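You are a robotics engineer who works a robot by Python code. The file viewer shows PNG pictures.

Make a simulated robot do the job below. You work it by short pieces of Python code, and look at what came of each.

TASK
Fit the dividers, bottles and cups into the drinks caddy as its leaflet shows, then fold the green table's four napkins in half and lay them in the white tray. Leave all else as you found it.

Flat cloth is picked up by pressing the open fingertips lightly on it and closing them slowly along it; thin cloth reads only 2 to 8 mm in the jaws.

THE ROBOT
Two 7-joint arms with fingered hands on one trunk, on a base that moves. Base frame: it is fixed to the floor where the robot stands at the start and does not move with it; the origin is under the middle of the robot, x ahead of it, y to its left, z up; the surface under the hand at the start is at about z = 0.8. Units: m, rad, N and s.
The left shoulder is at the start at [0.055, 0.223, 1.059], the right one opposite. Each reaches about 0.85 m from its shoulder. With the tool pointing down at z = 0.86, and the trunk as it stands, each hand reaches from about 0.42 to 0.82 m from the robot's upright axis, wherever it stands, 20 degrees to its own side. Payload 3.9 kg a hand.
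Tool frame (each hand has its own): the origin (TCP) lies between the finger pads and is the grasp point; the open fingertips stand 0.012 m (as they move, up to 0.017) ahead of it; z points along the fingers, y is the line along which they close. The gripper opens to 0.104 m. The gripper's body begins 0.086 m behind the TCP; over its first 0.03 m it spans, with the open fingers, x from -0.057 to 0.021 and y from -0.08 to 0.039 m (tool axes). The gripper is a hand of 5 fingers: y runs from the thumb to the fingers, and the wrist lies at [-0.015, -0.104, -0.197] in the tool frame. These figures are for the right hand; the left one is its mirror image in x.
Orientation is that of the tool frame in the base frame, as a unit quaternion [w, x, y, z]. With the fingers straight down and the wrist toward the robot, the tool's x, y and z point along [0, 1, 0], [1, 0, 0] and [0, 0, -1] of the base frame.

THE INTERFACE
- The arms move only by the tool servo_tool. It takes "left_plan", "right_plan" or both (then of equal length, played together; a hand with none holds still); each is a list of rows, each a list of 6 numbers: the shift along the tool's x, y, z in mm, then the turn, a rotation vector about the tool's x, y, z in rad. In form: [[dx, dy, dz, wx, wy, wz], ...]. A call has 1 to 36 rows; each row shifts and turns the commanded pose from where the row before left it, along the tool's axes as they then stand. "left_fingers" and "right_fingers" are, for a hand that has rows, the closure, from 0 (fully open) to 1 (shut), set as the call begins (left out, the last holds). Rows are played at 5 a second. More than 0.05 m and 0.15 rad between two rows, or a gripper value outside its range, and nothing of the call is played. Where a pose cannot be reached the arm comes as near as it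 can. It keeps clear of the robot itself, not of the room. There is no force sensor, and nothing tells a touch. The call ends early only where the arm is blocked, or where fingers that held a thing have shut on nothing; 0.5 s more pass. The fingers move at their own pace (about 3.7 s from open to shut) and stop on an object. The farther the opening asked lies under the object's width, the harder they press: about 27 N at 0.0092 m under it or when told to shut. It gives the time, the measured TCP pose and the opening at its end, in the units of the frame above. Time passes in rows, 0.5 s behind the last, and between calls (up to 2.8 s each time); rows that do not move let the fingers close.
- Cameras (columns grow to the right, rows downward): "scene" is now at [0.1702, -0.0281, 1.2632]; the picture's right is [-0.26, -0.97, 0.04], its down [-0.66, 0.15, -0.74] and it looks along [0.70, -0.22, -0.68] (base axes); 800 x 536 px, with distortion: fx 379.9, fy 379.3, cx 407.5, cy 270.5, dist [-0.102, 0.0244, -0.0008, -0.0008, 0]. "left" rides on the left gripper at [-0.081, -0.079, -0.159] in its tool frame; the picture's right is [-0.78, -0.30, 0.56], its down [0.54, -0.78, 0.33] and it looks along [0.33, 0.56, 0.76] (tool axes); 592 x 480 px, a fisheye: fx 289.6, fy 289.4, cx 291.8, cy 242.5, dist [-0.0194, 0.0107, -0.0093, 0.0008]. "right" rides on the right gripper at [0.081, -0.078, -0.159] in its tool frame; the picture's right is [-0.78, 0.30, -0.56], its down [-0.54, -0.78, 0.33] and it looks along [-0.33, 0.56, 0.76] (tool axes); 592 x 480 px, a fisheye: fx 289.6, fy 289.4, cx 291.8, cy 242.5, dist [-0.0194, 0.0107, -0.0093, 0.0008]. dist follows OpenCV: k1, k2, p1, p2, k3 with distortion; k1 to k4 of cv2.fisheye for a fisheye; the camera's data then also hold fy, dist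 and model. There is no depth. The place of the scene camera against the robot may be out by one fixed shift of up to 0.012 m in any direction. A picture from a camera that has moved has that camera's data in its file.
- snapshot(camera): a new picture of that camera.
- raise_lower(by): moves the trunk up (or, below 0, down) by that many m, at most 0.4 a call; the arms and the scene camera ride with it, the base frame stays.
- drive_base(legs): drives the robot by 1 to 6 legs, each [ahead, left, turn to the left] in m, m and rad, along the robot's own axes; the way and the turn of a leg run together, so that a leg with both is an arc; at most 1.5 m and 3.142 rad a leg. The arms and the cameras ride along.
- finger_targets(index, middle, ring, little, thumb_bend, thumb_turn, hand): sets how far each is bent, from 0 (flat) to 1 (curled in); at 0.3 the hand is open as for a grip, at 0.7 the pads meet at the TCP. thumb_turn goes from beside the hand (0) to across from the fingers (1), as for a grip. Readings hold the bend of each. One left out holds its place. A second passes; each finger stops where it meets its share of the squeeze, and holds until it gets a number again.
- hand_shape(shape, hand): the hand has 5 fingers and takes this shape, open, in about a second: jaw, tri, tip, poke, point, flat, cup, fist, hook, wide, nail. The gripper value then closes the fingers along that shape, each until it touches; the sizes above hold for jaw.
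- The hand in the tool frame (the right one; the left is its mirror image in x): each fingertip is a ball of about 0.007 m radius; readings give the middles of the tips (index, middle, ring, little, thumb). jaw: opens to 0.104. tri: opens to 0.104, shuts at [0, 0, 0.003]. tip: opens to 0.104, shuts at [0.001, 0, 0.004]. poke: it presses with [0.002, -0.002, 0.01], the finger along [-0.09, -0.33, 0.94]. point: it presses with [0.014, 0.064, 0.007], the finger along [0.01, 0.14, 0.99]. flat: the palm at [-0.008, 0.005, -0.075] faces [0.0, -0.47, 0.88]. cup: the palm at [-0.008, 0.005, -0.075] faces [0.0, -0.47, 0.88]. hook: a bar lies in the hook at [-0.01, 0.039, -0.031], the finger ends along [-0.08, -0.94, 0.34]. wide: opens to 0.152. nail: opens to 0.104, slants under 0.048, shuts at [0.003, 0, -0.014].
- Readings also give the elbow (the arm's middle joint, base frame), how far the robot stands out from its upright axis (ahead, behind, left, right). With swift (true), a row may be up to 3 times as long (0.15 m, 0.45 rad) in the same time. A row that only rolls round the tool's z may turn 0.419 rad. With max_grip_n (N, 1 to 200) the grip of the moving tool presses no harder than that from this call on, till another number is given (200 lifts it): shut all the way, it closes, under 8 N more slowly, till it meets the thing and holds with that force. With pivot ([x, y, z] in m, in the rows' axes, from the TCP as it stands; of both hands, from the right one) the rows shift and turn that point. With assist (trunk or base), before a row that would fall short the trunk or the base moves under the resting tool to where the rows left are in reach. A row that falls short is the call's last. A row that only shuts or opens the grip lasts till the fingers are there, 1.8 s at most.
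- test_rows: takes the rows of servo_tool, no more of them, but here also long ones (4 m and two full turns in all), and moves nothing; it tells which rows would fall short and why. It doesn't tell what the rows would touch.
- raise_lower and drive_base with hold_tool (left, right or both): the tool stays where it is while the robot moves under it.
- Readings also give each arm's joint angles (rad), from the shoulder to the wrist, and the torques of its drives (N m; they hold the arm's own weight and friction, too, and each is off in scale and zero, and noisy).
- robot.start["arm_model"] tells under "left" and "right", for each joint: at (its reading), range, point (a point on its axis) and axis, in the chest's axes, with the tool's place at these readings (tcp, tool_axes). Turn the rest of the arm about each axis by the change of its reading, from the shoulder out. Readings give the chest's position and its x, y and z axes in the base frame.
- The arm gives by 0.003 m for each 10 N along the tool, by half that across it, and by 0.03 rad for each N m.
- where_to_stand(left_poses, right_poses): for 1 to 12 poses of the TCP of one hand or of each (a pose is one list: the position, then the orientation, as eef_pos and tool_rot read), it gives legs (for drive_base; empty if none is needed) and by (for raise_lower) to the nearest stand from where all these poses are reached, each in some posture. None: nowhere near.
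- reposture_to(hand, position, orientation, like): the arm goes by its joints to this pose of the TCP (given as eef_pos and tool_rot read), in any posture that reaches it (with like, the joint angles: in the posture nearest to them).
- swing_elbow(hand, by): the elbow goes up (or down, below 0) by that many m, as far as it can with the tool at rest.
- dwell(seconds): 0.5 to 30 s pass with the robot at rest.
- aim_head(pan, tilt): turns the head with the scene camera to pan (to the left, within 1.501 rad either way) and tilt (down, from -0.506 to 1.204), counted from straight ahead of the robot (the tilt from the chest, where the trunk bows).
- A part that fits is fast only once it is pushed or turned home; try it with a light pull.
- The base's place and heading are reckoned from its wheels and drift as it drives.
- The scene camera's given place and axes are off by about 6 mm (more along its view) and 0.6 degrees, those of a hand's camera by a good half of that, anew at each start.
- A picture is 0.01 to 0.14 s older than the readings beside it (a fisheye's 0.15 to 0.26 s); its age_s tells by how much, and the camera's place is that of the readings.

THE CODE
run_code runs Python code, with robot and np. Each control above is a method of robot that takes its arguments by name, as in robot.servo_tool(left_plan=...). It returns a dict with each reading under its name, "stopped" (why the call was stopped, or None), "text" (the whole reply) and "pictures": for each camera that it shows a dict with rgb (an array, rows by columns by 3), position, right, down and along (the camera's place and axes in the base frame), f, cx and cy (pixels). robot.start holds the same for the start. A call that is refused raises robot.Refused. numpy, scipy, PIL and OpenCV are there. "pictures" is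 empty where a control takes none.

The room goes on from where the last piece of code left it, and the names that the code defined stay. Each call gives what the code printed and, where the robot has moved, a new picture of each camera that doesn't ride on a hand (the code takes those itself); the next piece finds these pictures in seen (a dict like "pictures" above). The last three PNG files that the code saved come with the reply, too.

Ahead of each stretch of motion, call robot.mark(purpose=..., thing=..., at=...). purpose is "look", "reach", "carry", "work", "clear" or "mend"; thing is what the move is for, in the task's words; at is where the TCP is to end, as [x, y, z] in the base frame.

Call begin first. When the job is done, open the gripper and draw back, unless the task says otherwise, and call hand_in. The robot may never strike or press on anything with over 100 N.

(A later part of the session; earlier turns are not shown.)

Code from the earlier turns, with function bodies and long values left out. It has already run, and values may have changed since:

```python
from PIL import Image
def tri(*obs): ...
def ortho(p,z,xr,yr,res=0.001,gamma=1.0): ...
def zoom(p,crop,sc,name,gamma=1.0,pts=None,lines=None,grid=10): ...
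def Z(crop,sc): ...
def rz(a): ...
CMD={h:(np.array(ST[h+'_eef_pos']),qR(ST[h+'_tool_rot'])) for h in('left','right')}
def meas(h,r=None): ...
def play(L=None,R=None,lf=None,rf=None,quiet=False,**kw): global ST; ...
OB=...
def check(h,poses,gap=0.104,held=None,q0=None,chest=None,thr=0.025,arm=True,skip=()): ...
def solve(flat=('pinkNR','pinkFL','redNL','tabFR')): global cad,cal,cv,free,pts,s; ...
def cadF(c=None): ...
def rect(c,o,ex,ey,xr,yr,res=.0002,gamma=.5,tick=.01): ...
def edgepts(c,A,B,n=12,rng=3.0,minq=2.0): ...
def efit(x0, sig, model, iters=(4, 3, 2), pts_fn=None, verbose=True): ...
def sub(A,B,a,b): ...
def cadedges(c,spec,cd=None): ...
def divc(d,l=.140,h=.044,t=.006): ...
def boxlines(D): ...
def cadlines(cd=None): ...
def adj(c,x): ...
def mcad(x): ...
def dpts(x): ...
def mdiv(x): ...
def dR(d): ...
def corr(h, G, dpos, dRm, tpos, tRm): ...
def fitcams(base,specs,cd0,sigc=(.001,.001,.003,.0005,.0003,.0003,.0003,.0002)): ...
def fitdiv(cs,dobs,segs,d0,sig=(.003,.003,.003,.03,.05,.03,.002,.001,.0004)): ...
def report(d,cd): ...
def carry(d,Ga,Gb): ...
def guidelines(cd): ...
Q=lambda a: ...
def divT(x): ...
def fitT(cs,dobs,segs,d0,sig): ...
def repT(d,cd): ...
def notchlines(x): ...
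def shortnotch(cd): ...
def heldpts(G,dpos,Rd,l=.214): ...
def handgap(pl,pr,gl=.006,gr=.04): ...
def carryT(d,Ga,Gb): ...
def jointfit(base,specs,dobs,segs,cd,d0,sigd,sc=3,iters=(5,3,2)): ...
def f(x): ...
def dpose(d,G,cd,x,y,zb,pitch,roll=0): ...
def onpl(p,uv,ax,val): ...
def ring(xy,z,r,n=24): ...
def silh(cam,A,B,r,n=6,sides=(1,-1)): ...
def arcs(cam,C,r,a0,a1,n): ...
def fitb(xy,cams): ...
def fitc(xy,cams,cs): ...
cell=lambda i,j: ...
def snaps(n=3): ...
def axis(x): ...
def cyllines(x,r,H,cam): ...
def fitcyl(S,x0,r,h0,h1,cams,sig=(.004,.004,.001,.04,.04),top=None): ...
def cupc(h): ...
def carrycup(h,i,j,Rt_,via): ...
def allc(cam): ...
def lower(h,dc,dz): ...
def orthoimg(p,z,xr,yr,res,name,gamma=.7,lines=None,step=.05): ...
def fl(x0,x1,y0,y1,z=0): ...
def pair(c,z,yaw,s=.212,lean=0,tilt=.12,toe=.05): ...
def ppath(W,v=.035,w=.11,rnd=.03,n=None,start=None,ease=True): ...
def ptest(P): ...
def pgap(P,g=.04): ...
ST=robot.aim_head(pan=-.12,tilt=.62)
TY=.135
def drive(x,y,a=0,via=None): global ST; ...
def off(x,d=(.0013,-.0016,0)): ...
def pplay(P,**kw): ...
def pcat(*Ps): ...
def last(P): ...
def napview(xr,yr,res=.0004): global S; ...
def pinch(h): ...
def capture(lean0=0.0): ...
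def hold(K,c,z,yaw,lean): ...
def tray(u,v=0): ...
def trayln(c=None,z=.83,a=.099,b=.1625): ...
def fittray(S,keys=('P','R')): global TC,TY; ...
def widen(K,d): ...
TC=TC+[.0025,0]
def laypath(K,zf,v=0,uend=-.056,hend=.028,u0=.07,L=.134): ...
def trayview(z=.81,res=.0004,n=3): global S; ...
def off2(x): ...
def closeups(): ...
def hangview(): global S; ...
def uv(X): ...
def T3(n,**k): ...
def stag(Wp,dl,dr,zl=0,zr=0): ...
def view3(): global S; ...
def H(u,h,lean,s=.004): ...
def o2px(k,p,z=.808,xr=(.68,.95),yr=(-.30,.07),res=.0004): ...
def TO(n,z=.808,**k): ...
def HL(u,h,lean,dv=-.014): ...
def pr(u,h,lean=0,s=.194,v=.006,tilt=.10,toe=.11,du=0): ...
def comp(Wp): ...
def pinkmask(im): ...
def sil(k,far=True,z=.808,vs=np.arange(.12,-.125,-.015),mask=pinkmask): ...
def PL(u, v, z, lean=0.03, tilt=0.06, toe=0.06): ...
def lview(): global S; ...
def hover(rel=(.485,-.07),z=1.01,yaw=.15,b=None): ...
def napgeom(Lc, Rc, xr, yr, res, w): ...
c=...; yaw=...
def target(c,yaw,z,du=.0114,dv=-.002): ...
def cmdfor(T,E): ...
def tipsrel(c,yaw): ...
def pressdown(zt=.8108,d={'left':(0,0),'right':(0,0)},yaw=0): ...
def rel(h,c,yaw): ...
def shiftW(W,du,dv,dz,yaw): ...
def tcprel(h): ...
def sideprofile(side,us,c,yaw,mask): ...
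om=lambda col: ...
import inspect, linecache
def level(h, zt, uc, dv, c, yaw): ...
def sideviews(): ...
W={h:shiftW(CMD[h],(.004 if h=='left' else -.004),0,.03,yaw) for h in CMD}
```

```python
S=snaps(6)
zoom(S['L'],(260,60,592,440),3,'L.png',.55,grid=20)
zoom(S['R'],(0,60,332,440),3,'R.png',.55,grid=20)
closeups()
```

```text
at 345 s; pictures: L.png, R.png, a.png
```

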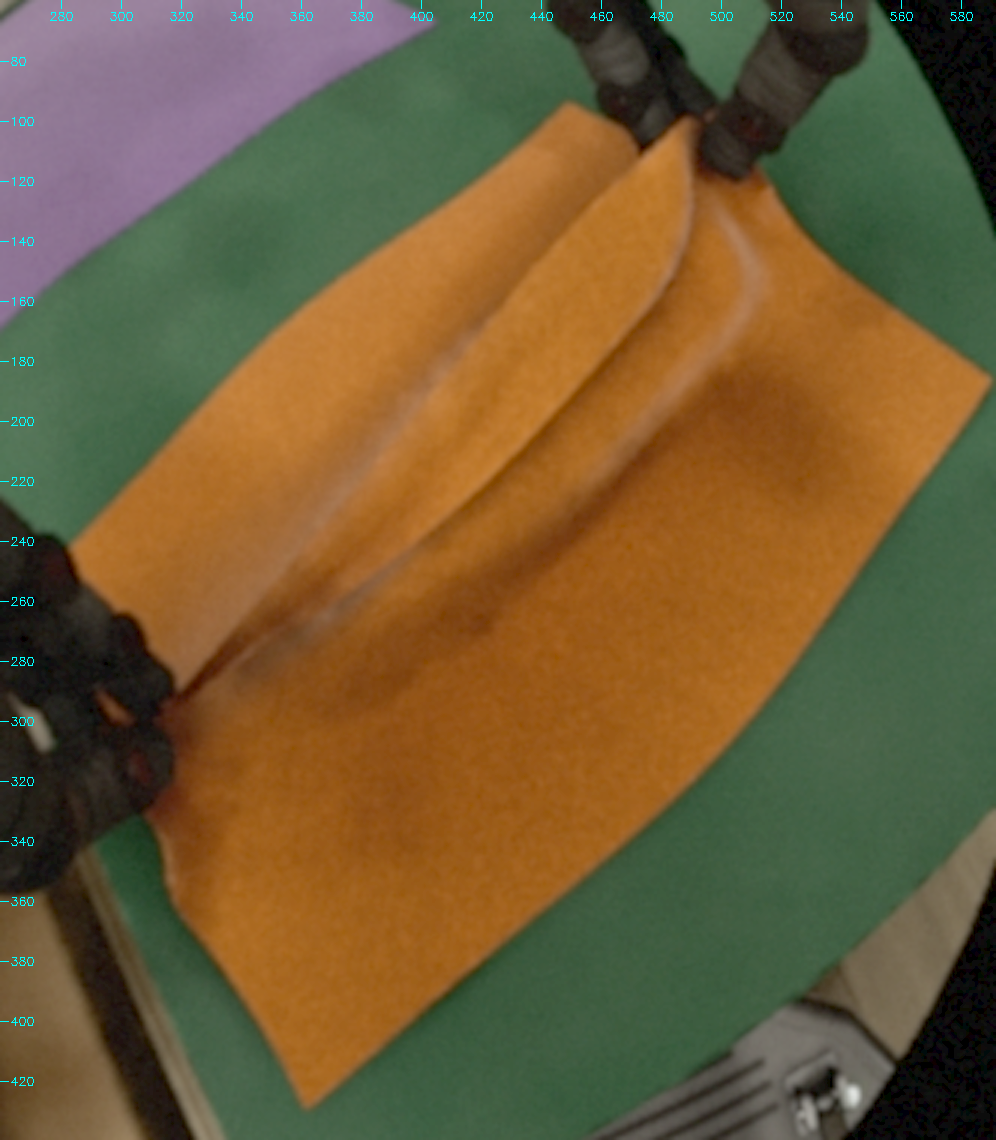

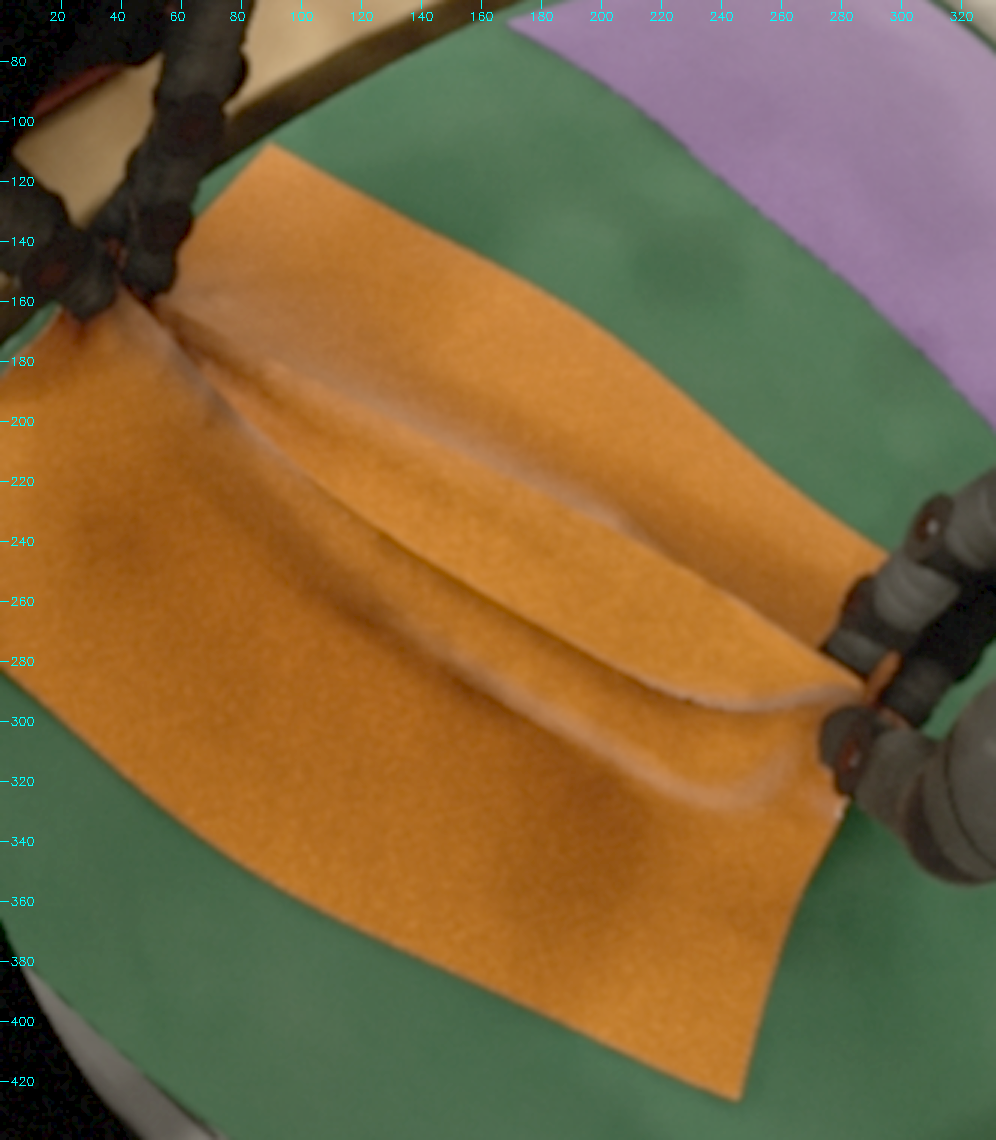

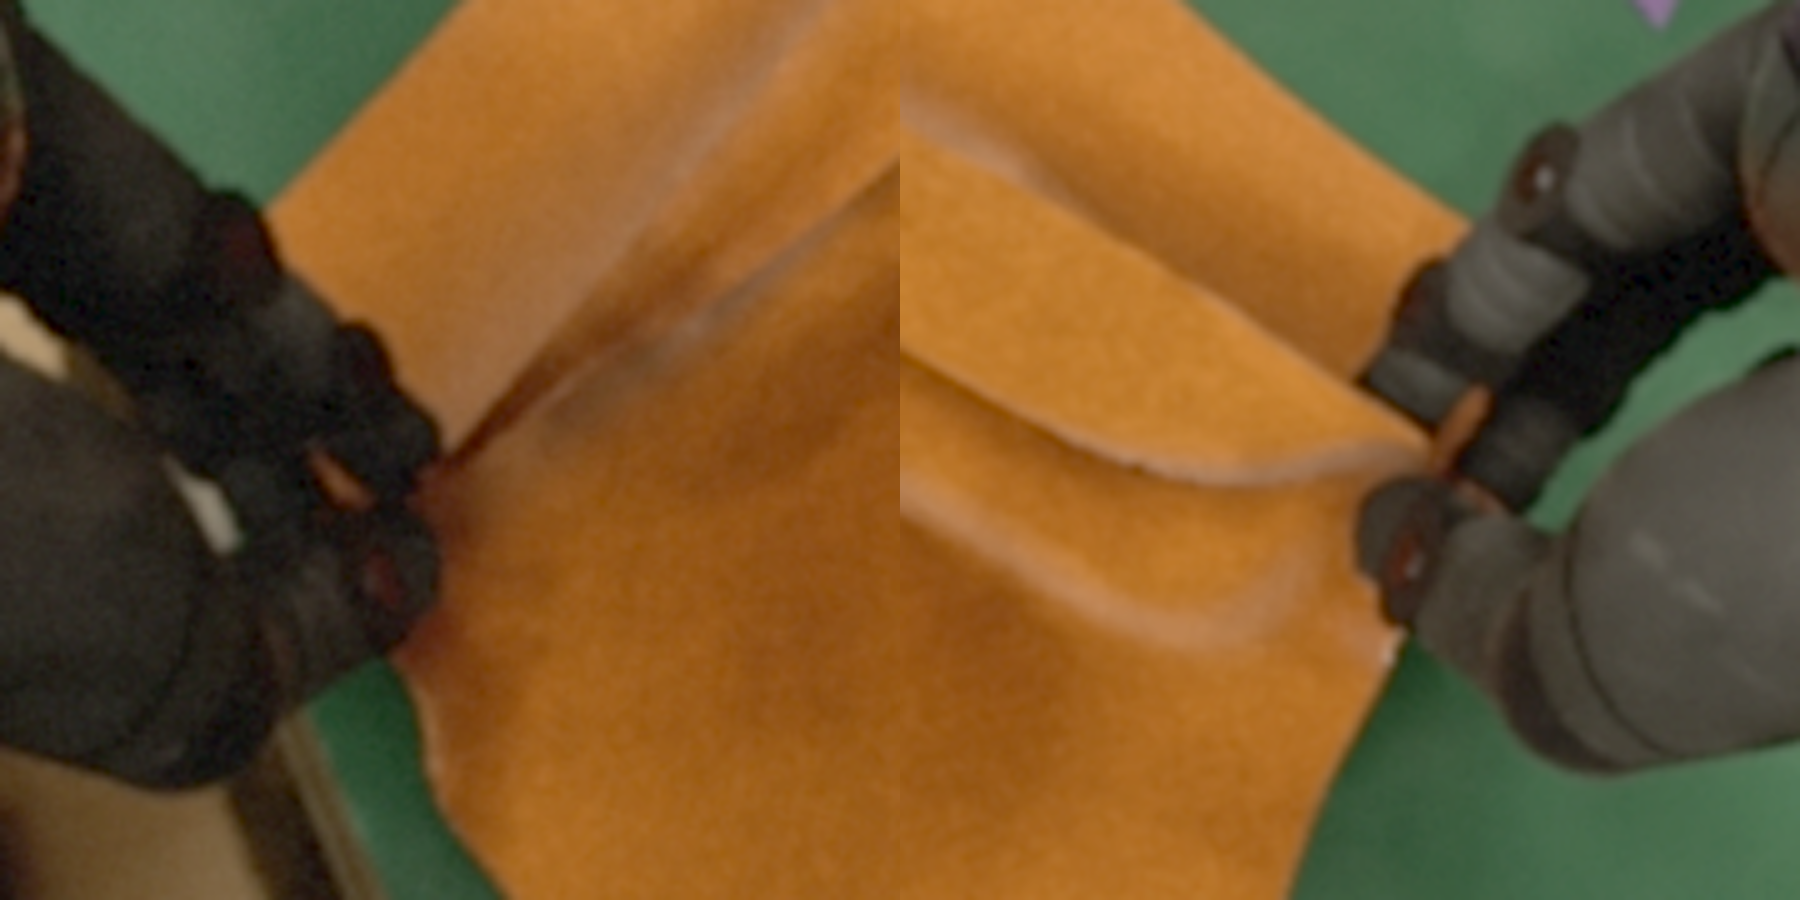

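```python
W={'left':shiftW(CMD['left'],.011,.002,.04,yaw),'right':shiftW(CMD['right'],-.011,-.003,.04,yaw)}
robot.mark(purpose='work',thing='orange napkin',at=W['right'][0].tolist())
try:
    pplay(ppath([W],v=.012))
except RuntimeError as e: print('stop',e)
tipsrel(c,yaw); print({k:ST[k] for k in ST if 'fingertips' in k or 'gap' in k})
```

```text
left pos [0.4118 0.6907 0.8814] err mm [ 0.2 -0.8 -0.4] rot err [-0.003 -0.003 -0.   ] gap 0.0 elbow [0.311, 1.009, 1.132] 
   q [1.984, 0.478, -1.768, 2.19, 1.047, -1.466, 1.833] tq [15.11, 0.97, 3.96, -0.79, -0.64, -0.81, -0.34]
right pos [0.4432 0.4865 0.8816] err mm [-0.5 -0.1  0.1] rot err [-0.002 -0.005  0.002] gap 0.006 elbow [0.205, 0.208, 1.222] 
   q [-0.614, 2.365, 0.661, 2.201, 1.154, -0.675, 1.333] tq [12.0, 3.9, 4.93, -3.08, -0.6, -0.23, -0.05]
left [array([-0.0035,  0.0959,  0.8787]), array([-0.0036,  0.1132,  0.8792]), array([-0.0157,  0.1042,  0.8795])]
right [array([ 0.0062, -0.0917,  0.8786]), array([ 0.0055, -0.1103,  0.8774]), array([-0.0091, -0.1012,  0.8805])]
{'left_finger_gap': 0.0, 'left_fingertips': [[-0.0092, -0.0002, 0.0032], [0.008, -0.0023, 0.0018], [0.025, -0.004, -0.0651], [0.0364, -0.0064, -0.0699], [-0.0024, -0.0133, 0.0018]], 'right_finger_gap': 0.006, 'right_fingertips': [[0.0084, 0.0107, 0.0036], [-0.01, 0.0079, 0.0038], [-0.025, -0.0044, -0.0658], [-0.0368, -0.0056, -0.0711], [0.0008, -0.0056, 0.0011]]}
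at 347 s; pictures: scene
```

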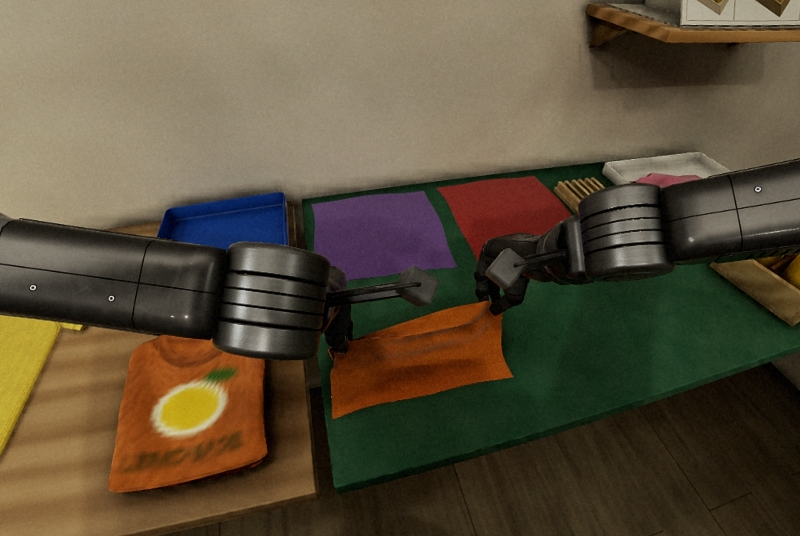

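```python
S=snaps(5)
zoom(S['L'],(260,60,592,440),3,'L.png',.55,grid=20)
zoom(S['R'],(0,60,332,440),3,'R.png',.55,grid=20)
zoom(S['P'],(300,230,580,470),4,'P.png',.55,grid=20)
```

```text
at 347 s; pictures: L.png, R.png, P.png
```

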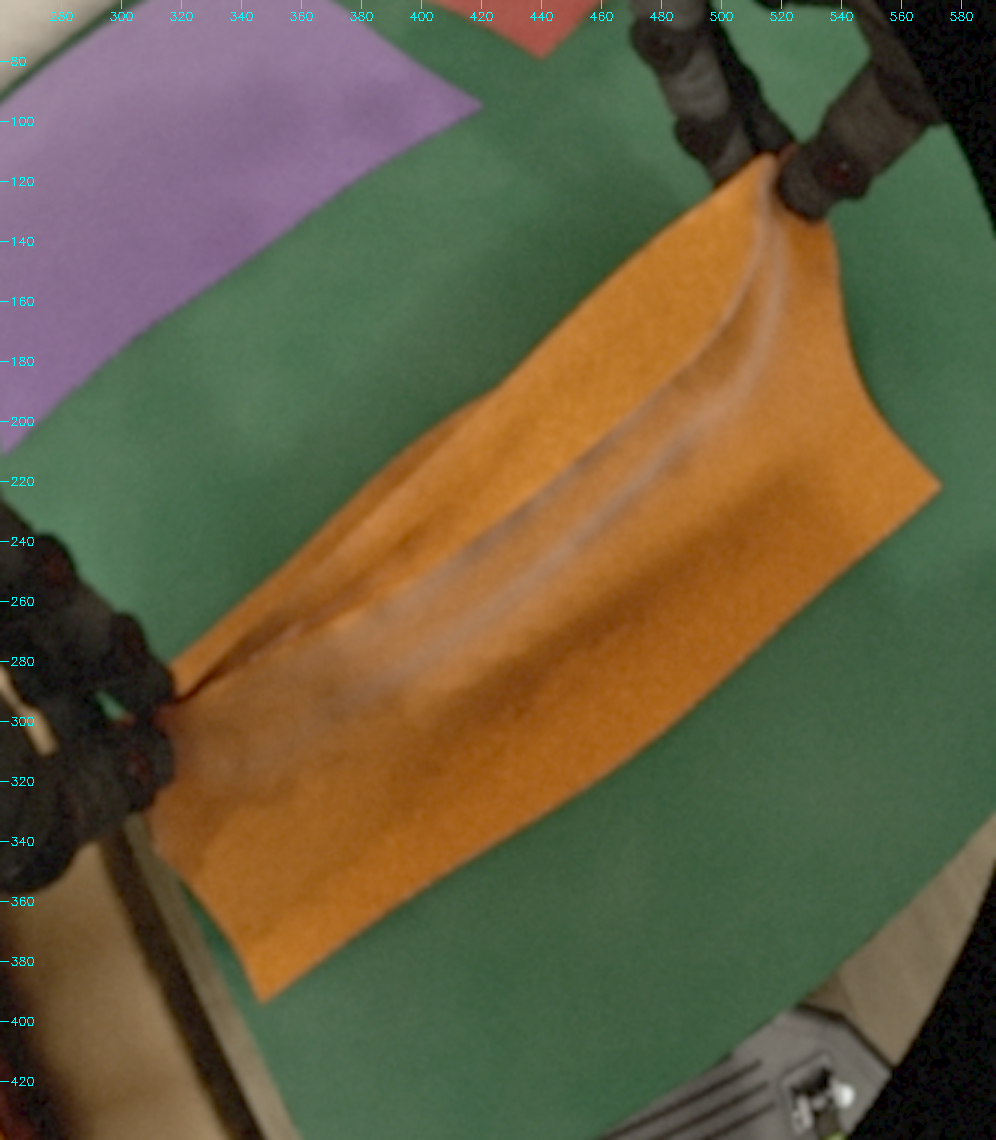

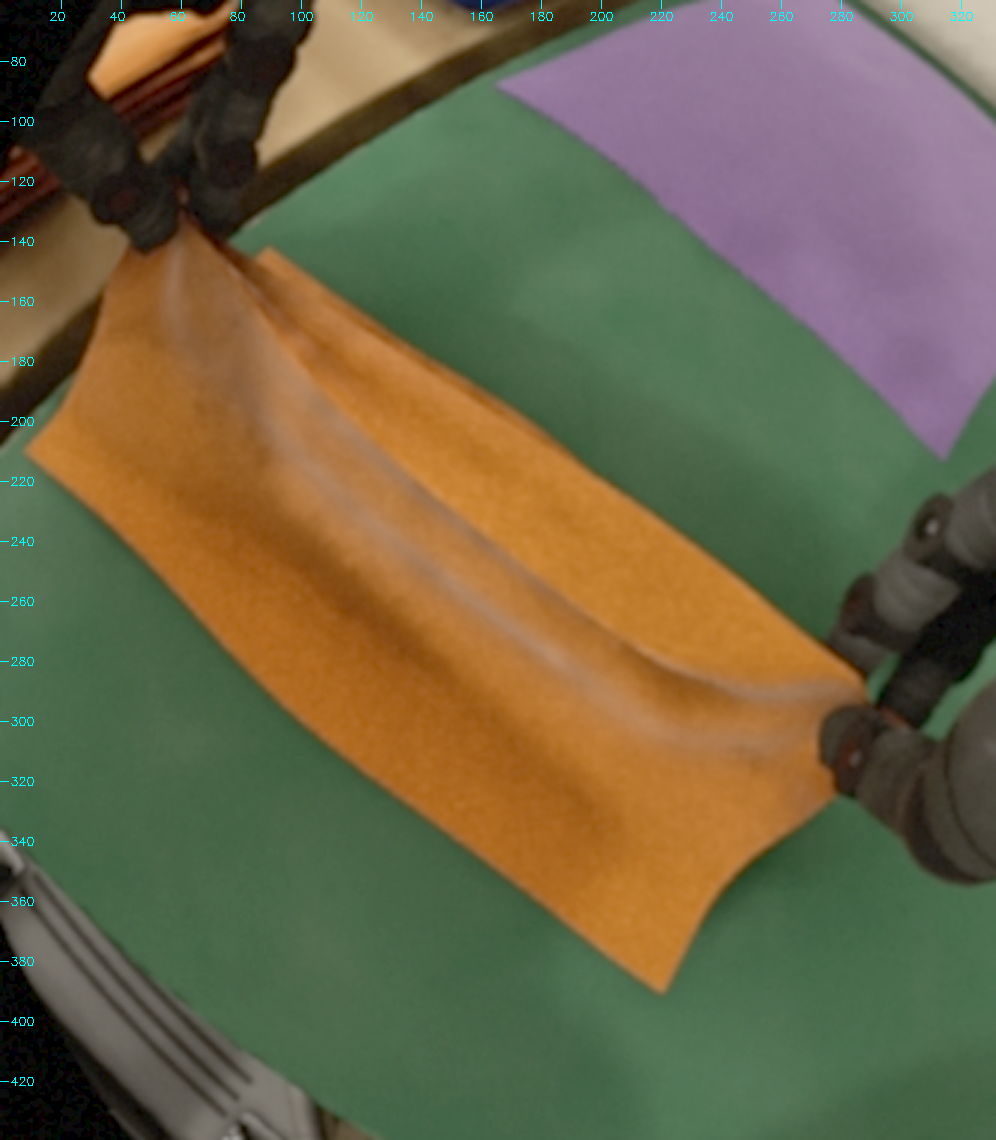

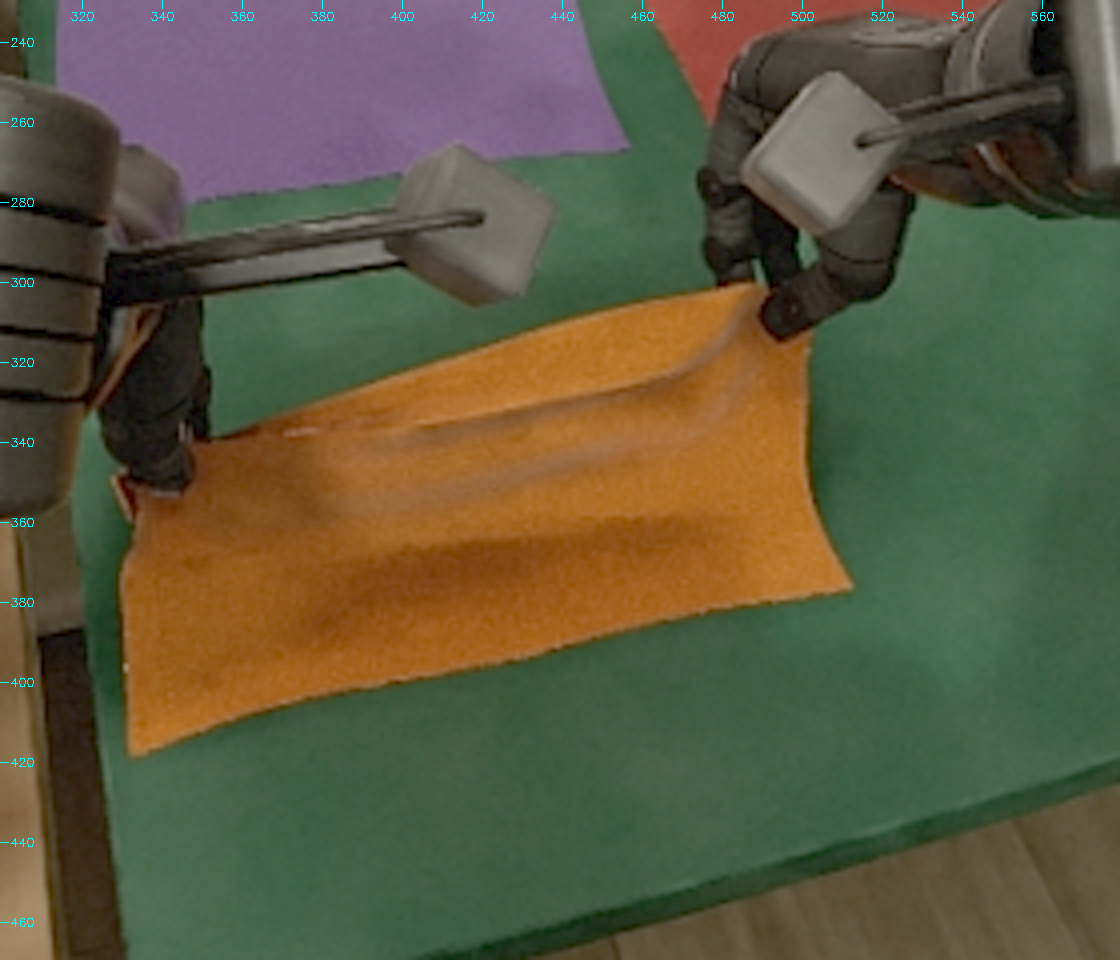

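```python
zl=Z((260,60),3); zr=Z((0,60),3); zp=Z((300,230),4)
def rel(X): return np.r_[rz(yaw)[:2,:2].T@(X[:2]-c),X[2]].round(4)
def T3(name,L=None,R=None,P=None):
    a=[(S[k],f(*x)) for k,f,x in(('L',zl,L),('R',zr,R),('P',zp,P)) if x is not None]
    X,e=tri(*a); print(name,rel(X),e, 'dist to pinches',np.linalg.norm(X-pinch('left')).round(4),np.linalg.norm(X-pinch('right')).round(4)); return X
T3('NL',(262,1001),(25,451),(131,757)); T3('NR',(942,486),(663,993),(853,589)); T3('FL',None,(270,246),(111,478))
print(rel(pinch('left')),rel(pinch('right')))
# scan depth of a few section lines by stereo: ortho views on several heights
ims=[]
for z in(.83,.85,.865):
    ims.append(np.hstack([ortho(S[k],z,(.33,.53),(.43,.75),.0005,.55) for k in 'LR']))
Image.fromarray(np.vstack(ims)).save('o2.png')
```

```text
NL [-0.0682  0.1336  0.7995] [array([0.8, 0. ]), array([-0. , -0.1]), array([-0.4, -0.2])] dist to pinches 0.1032 0.2567
NR [-0.0732 -0.117   0.8001] [array([-0.2,  0.6]), array([-0. ,  0.1]), array([ 0.3, -0.4])] dist to pinches 0.2435 0.1079
FL [0.0399 0.1261 0.7995] [array([-0.3,  0.6]), array([-0.2, -0.4])] dist to pinches 0.0963 0.2444
[-0.0096  0.1044  0.8792] [-0.0016 -0.1011  0.8792]
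at 347 s; pictures: o2.png
```

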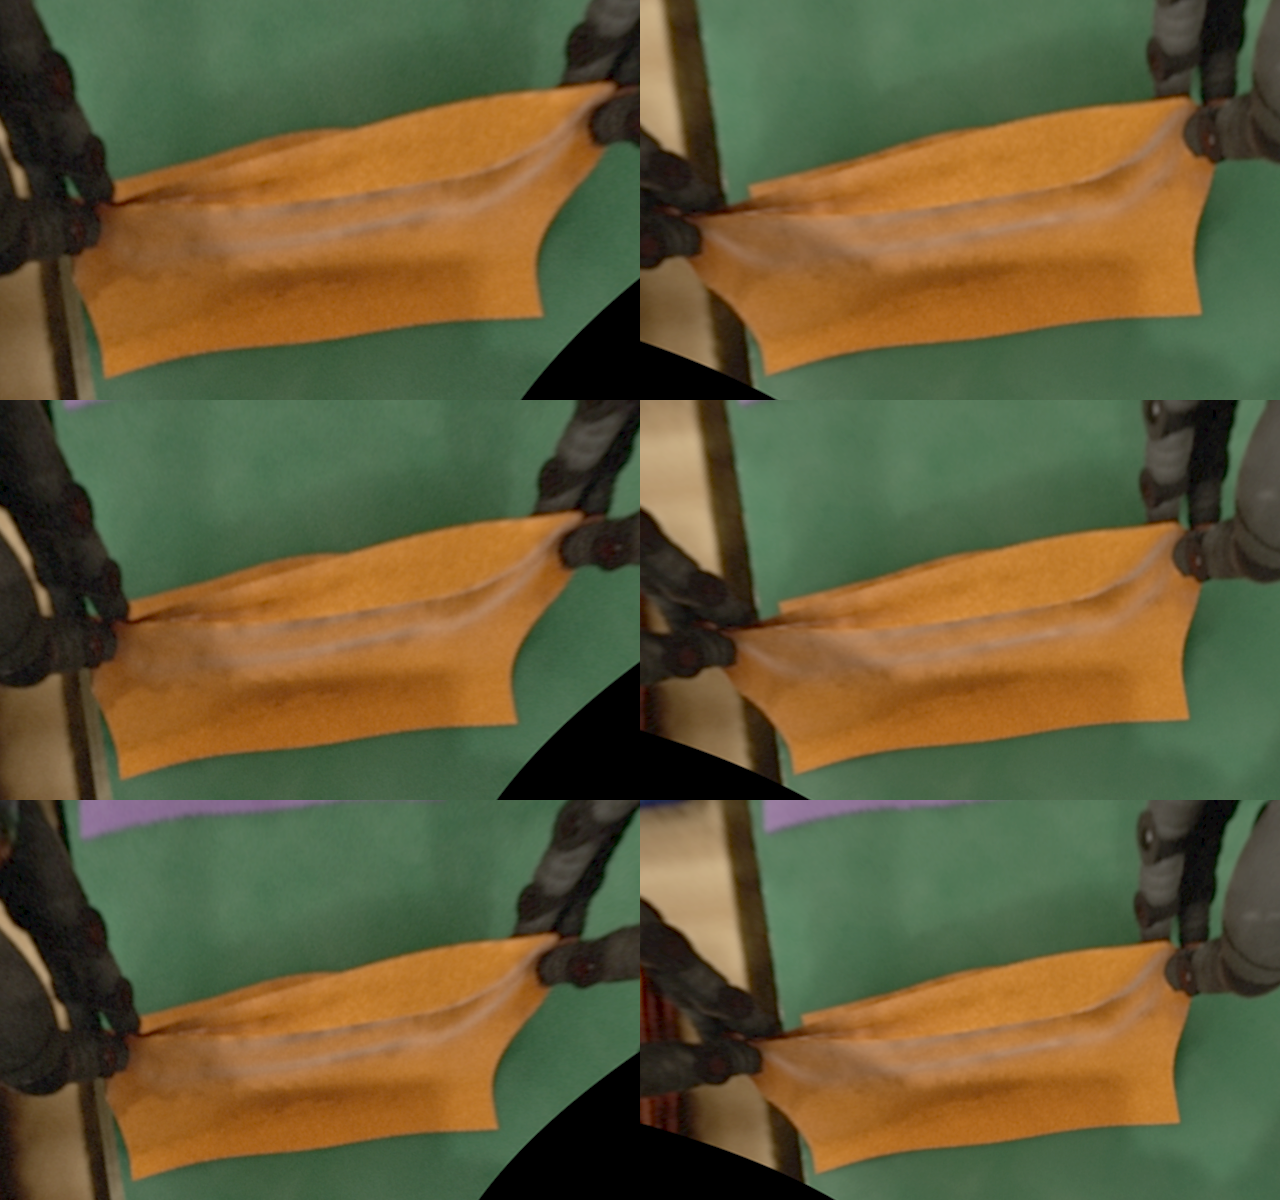

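```python
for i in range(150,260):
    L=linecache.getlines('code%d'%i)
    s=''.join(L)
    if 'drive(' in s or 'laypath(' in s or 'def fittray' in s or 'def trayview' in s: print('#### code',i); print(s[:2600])
print(OB.keys())
```

```text
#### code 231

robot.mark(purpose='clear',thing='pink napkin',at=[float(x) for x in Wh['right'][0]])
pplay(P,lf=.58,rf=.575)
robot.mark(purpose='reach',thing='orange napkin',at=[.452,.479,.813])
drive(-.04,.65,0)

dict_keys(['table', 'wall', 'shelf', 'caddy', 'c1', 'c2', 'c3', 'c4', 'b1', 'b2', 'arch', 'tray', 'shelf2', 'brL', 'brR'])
at 347 s; pictures: none, as the robot has not moved
```

```python
c_or,yaw_or=c.copy(),yaw
K,c0,y0=capture(.01)
K=widen(K,.005)
b=np.array(ST['robot x, y, heading'])
W=[hold(K,c0[:2],.935,y0,.08),hold(K,c0[:2]+[.06,-.012],.965,y0-.01,.22),hold(K,b[:2]+[.69,-.115],.965,TY,.5)]
P=ppath(W,v=.025,w=.08)
check('left',P['left'],gap=.005,thr=.04,skip=('table',));check('right',P['right'],gap=.005,thr=.04,skip=('table',)); t_=ptest(P); print(len(P['left']),pgap(P,.005),t_[:200]); assert t_.startswith('every')
robot.mark(purpose='carry',thing='orange napkin',at=P['right'][-1][0].tolist())
pplay(P)
print({k:ST[k] for k in ST if 'fingertips' in k or 'gap' in k})
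```

```text
pinch centre [0.4248 0.5879 0.8792] yaw 0.197 sep 0.2056
left 14 rows; close: {} ik err 0.0000 q [ 2.    0.21 -1.84  1.48  0.68 -1.16  1.55] elbow [0.3344 0.9254 1.1422]
right 14 rows; close: {} ik err 0.0000 q [-0.88  2.38  0.85  1.58  0.78 -0.37  1.34] elbow [0.2453 0.2146 1.1744]
14 0.0212 every row is in reach
left fingertips at the last pose, as now bent (base frame): [[0.646, 0.631, 0.968], [0.644, 0.649, 0.968], [0.611, 0.664, 1.027], [0.607, 0.675, 1.03], [0.635, 0.638, 0.963]]
rig
left pos [0.6455 0.639  0.9711] err mm [-0.2 -0.8  0.4] rot err [ 0.001 -0.    -0.003] gap 0.0 elbow [0.334, 0.928, 1.143] 
   q [2.007, 0.216, -1.831, 1.496, 0.681, -1.173, 1.55] tq [18.24, 2.32, 4.14, -1.89, -1.22, -0.5, -0.19]
right pos [0.6685 0.4289 0.9668] err mm [-0.3  0.2  0.4] rot err [ 0.    -0.001 -0.002] gap 0.0 elbow [0.243, 0.214, 1.177] 
   q [-0.862, 2.381, 0.845, 1.595, 0.77, -0.384, 1.361] tq [15.79, 2.58, 6.73, -3.53, -0.61, -0.17, 0.05]
{'left_finger_gap': 0.0, 'left_fingertips': [[-0.0092, -0.0002, 0.0032], [0.008, -0.0023, 0.0018], [0.025, -0.004, -0.0651], [0.0364, -0.0064, -0.0699], [-0.0024, -0.0133, 0.0018]], 'right_finger_gap': 0.0, 'right_fingertips': [[0.0098, 0.008, 0.0049], [-0.0053, 0.0055, 0.0022], [-0.025, -0.0044, -0.0658], [-0.0368, -0.0056, -0.0711], [0.0042, -0.0047, 0.0021]]}
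at 350 s; pictures: scene
```

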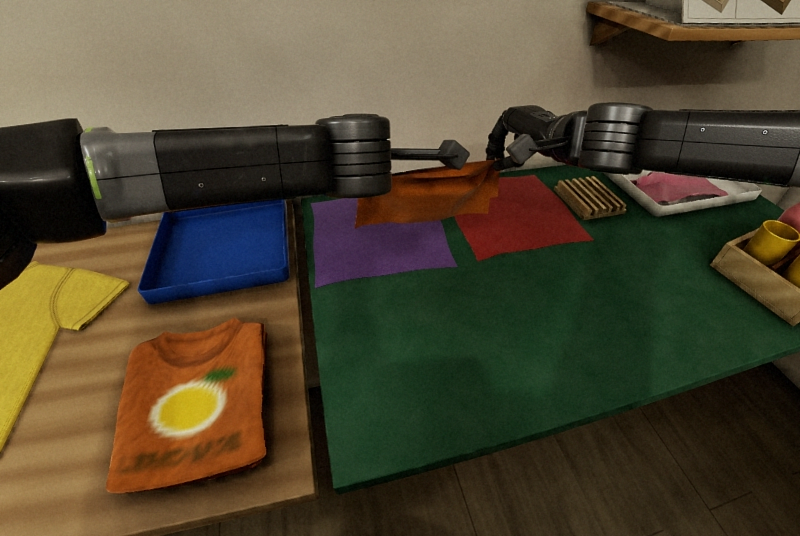

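```python
hangview()
```

```text
at 351 s; pictures: L.png, R.png, P.png
```

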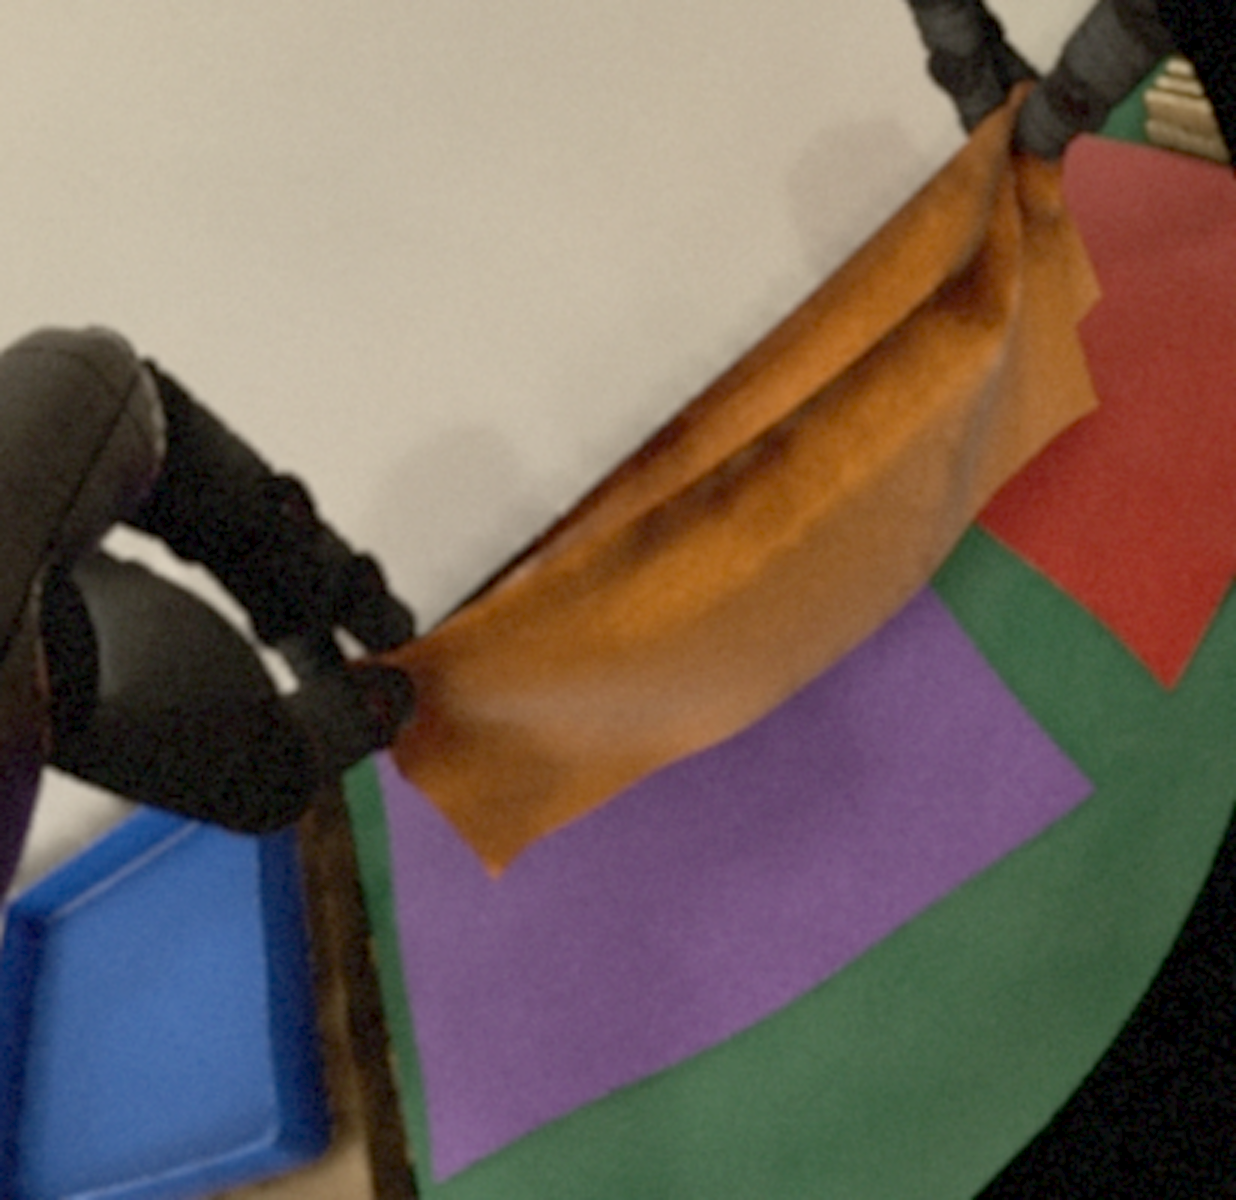

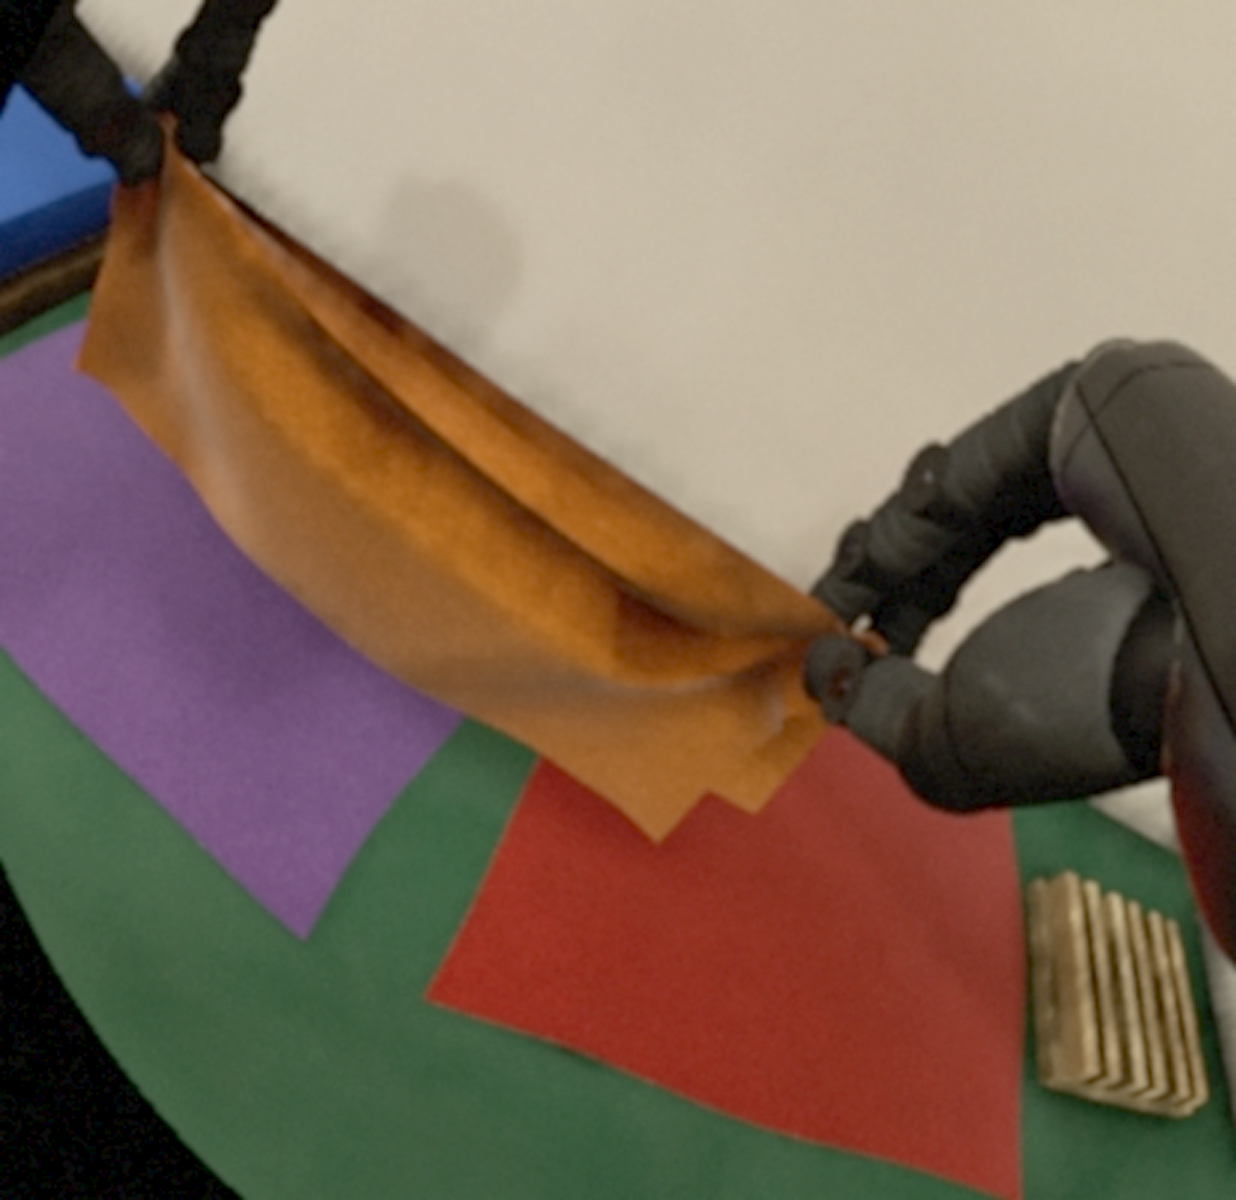

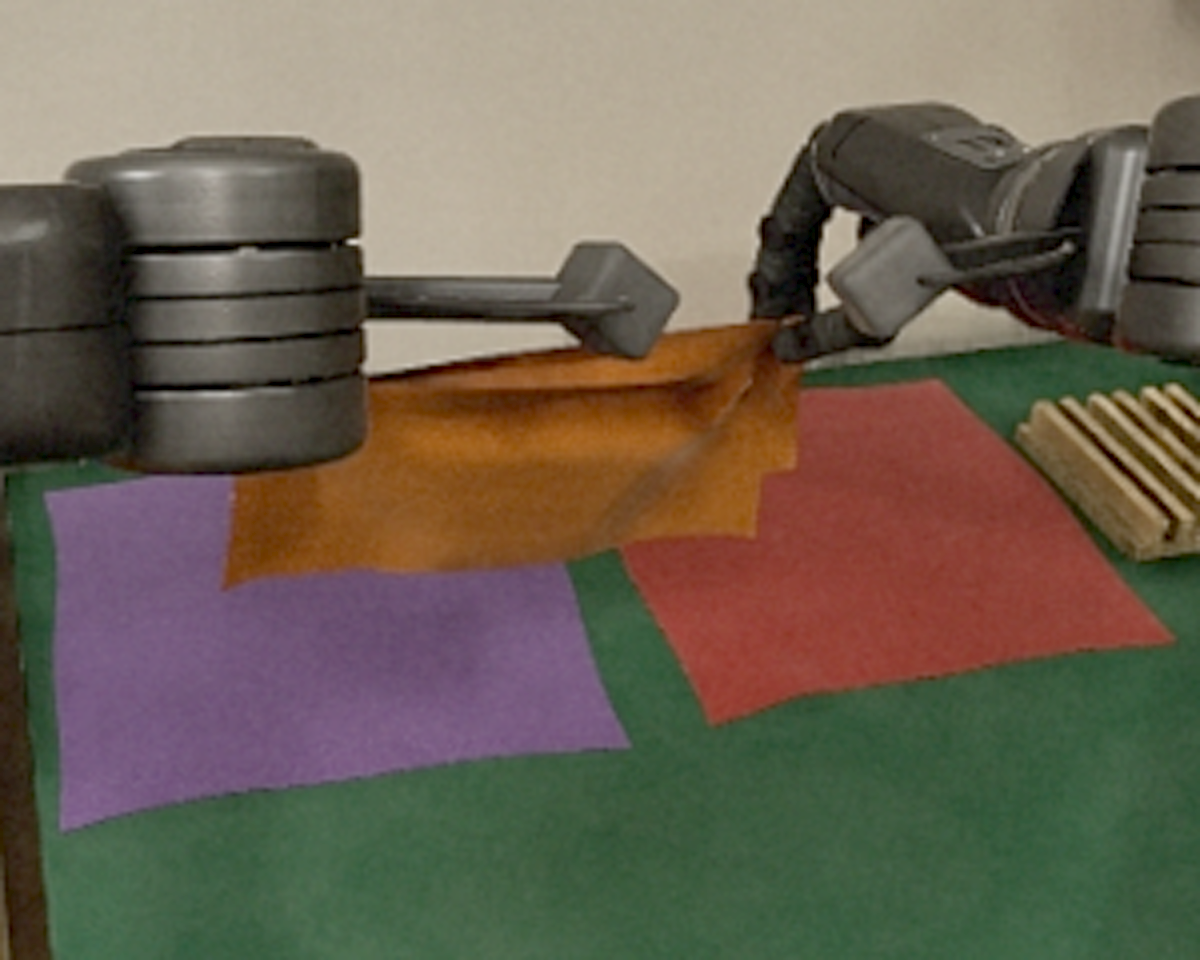

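```python
zl=Z((180,80),3); zr=Z((0,80),3); zp=Z((300,80),4)
c=(pinch('left')+pinch('right'))[:2]/2; yaw=TY
T3('NL',(496,880),(77,367),(223,591)); T3('NR',(1099,404),(660,845),(753,536)); T3('FR',(1101,296),(757,815),(795,469))
print(rel(pinch('left')),rel(pinch('right')))
```

```text
NL [0.0143 0.1332 0.8624] [array([ 0.7, -1. ]), array([-0.7,  0. ]), array([-0.3, -0. ])] dist to pinches 0.1084 0.2585
NR [ 0.0116 -0.1145  0.8509] [array([0.1, 0.6]), array([-0.4, -1.2]), array([0.7, 0.1])] dist to pinches 0.2468 0.1151
FR [ 0.0145 -0.1303  0.8835] [array([0.2, 0.1]), array([-0.1, -0.8]), array([0.2, 0.2])] dist to pinches 0.2484 0.0869
[0.     0.1037 0.9657] [-0.     -0.1037  0.9649]
at 351 s; pictures: none, as the robot has not moved
```

```python
robot.mark(purpose='carry',thing='orange napkin',at=[.85,-.2,.965])
drive(.145,.02,0)
print({k:ST[k] for k in ST if 'fingertips' in k or 'gap' in k})
```

```text
None [0.1374, 0.0317, -0.006] [0.1547, 0.0306, 1.0643]
left pos [0.8145 0.014  0.9714] err mm [-0.2 -0.8  0.4] rot err [ 0.001 -0.    -0.003] gap 0.0 elbow [0.506, 0.305, 1.143] 
   q [2.005, 0.218, -1.833, 1.496, 0.679, -1.173, 1.552] tq [18.47, 1.49, 4.35, -2.43, -1.04, -0.51, -0.29]
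right pos [ 0.8349 -0.1961  0.9673] err mm [-0.3  0.2  0.4] rot err [ 0.    -0.001 -0.002] gap 0.0 elbow [0.408, -0.408, 1.177] 
   q [-0.862, 2.381, 0.845, 1.595, 0.768, -0.386, 1.363] tq [15.71, 1.58, 5.91, -4.21, -0.48, -0.18, -0.07]
{'left_finger_gap': 0.0, 'left_fingertips': [[-0.0092, -0.0002, 0.0032], [0.008, -0.0023, 0.0018], [0.025, -0.004, -0.0651], [0.0364, -0.0064, -0.0699], [-0.0024, -0.0133, 0.0018]], 'right_finger_gap': 0.0, 'right_fingertips': [[0.0093, 0.0095, 0.0055], [-0.0069, 0.005, 0.0024], [-0.025, -0.0044, -0.0658], [-0.0368, -0.0056, -0.0711], [0.0042, -0.0047, 0.0021]]}
at 355 s; pictures: scene
```

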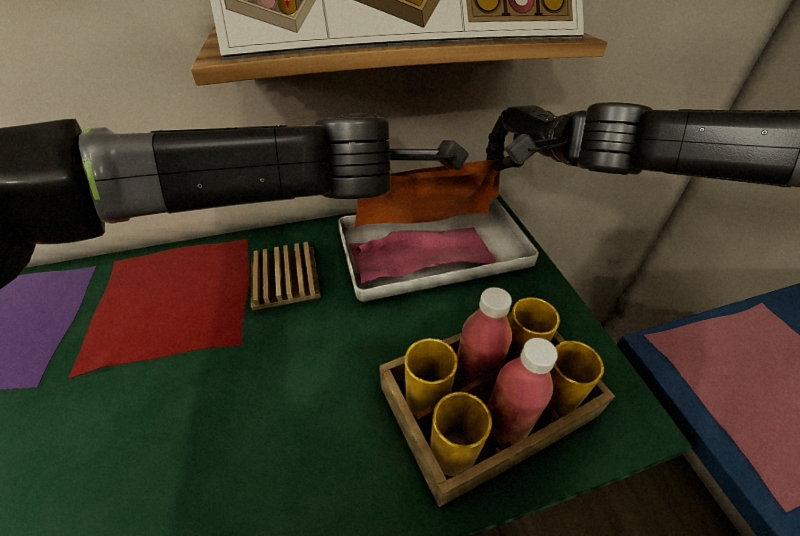

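```python
hangview()
print(TC,TY)
zoom(S['P'],(340,150,580,330),5,'P.png',.6,grid=0,lines=trayln())
```

```text
[ 0.816  -0.1124] 0.14451482913477925
at 356 s; pictures: L.png, R.png, P.png
```

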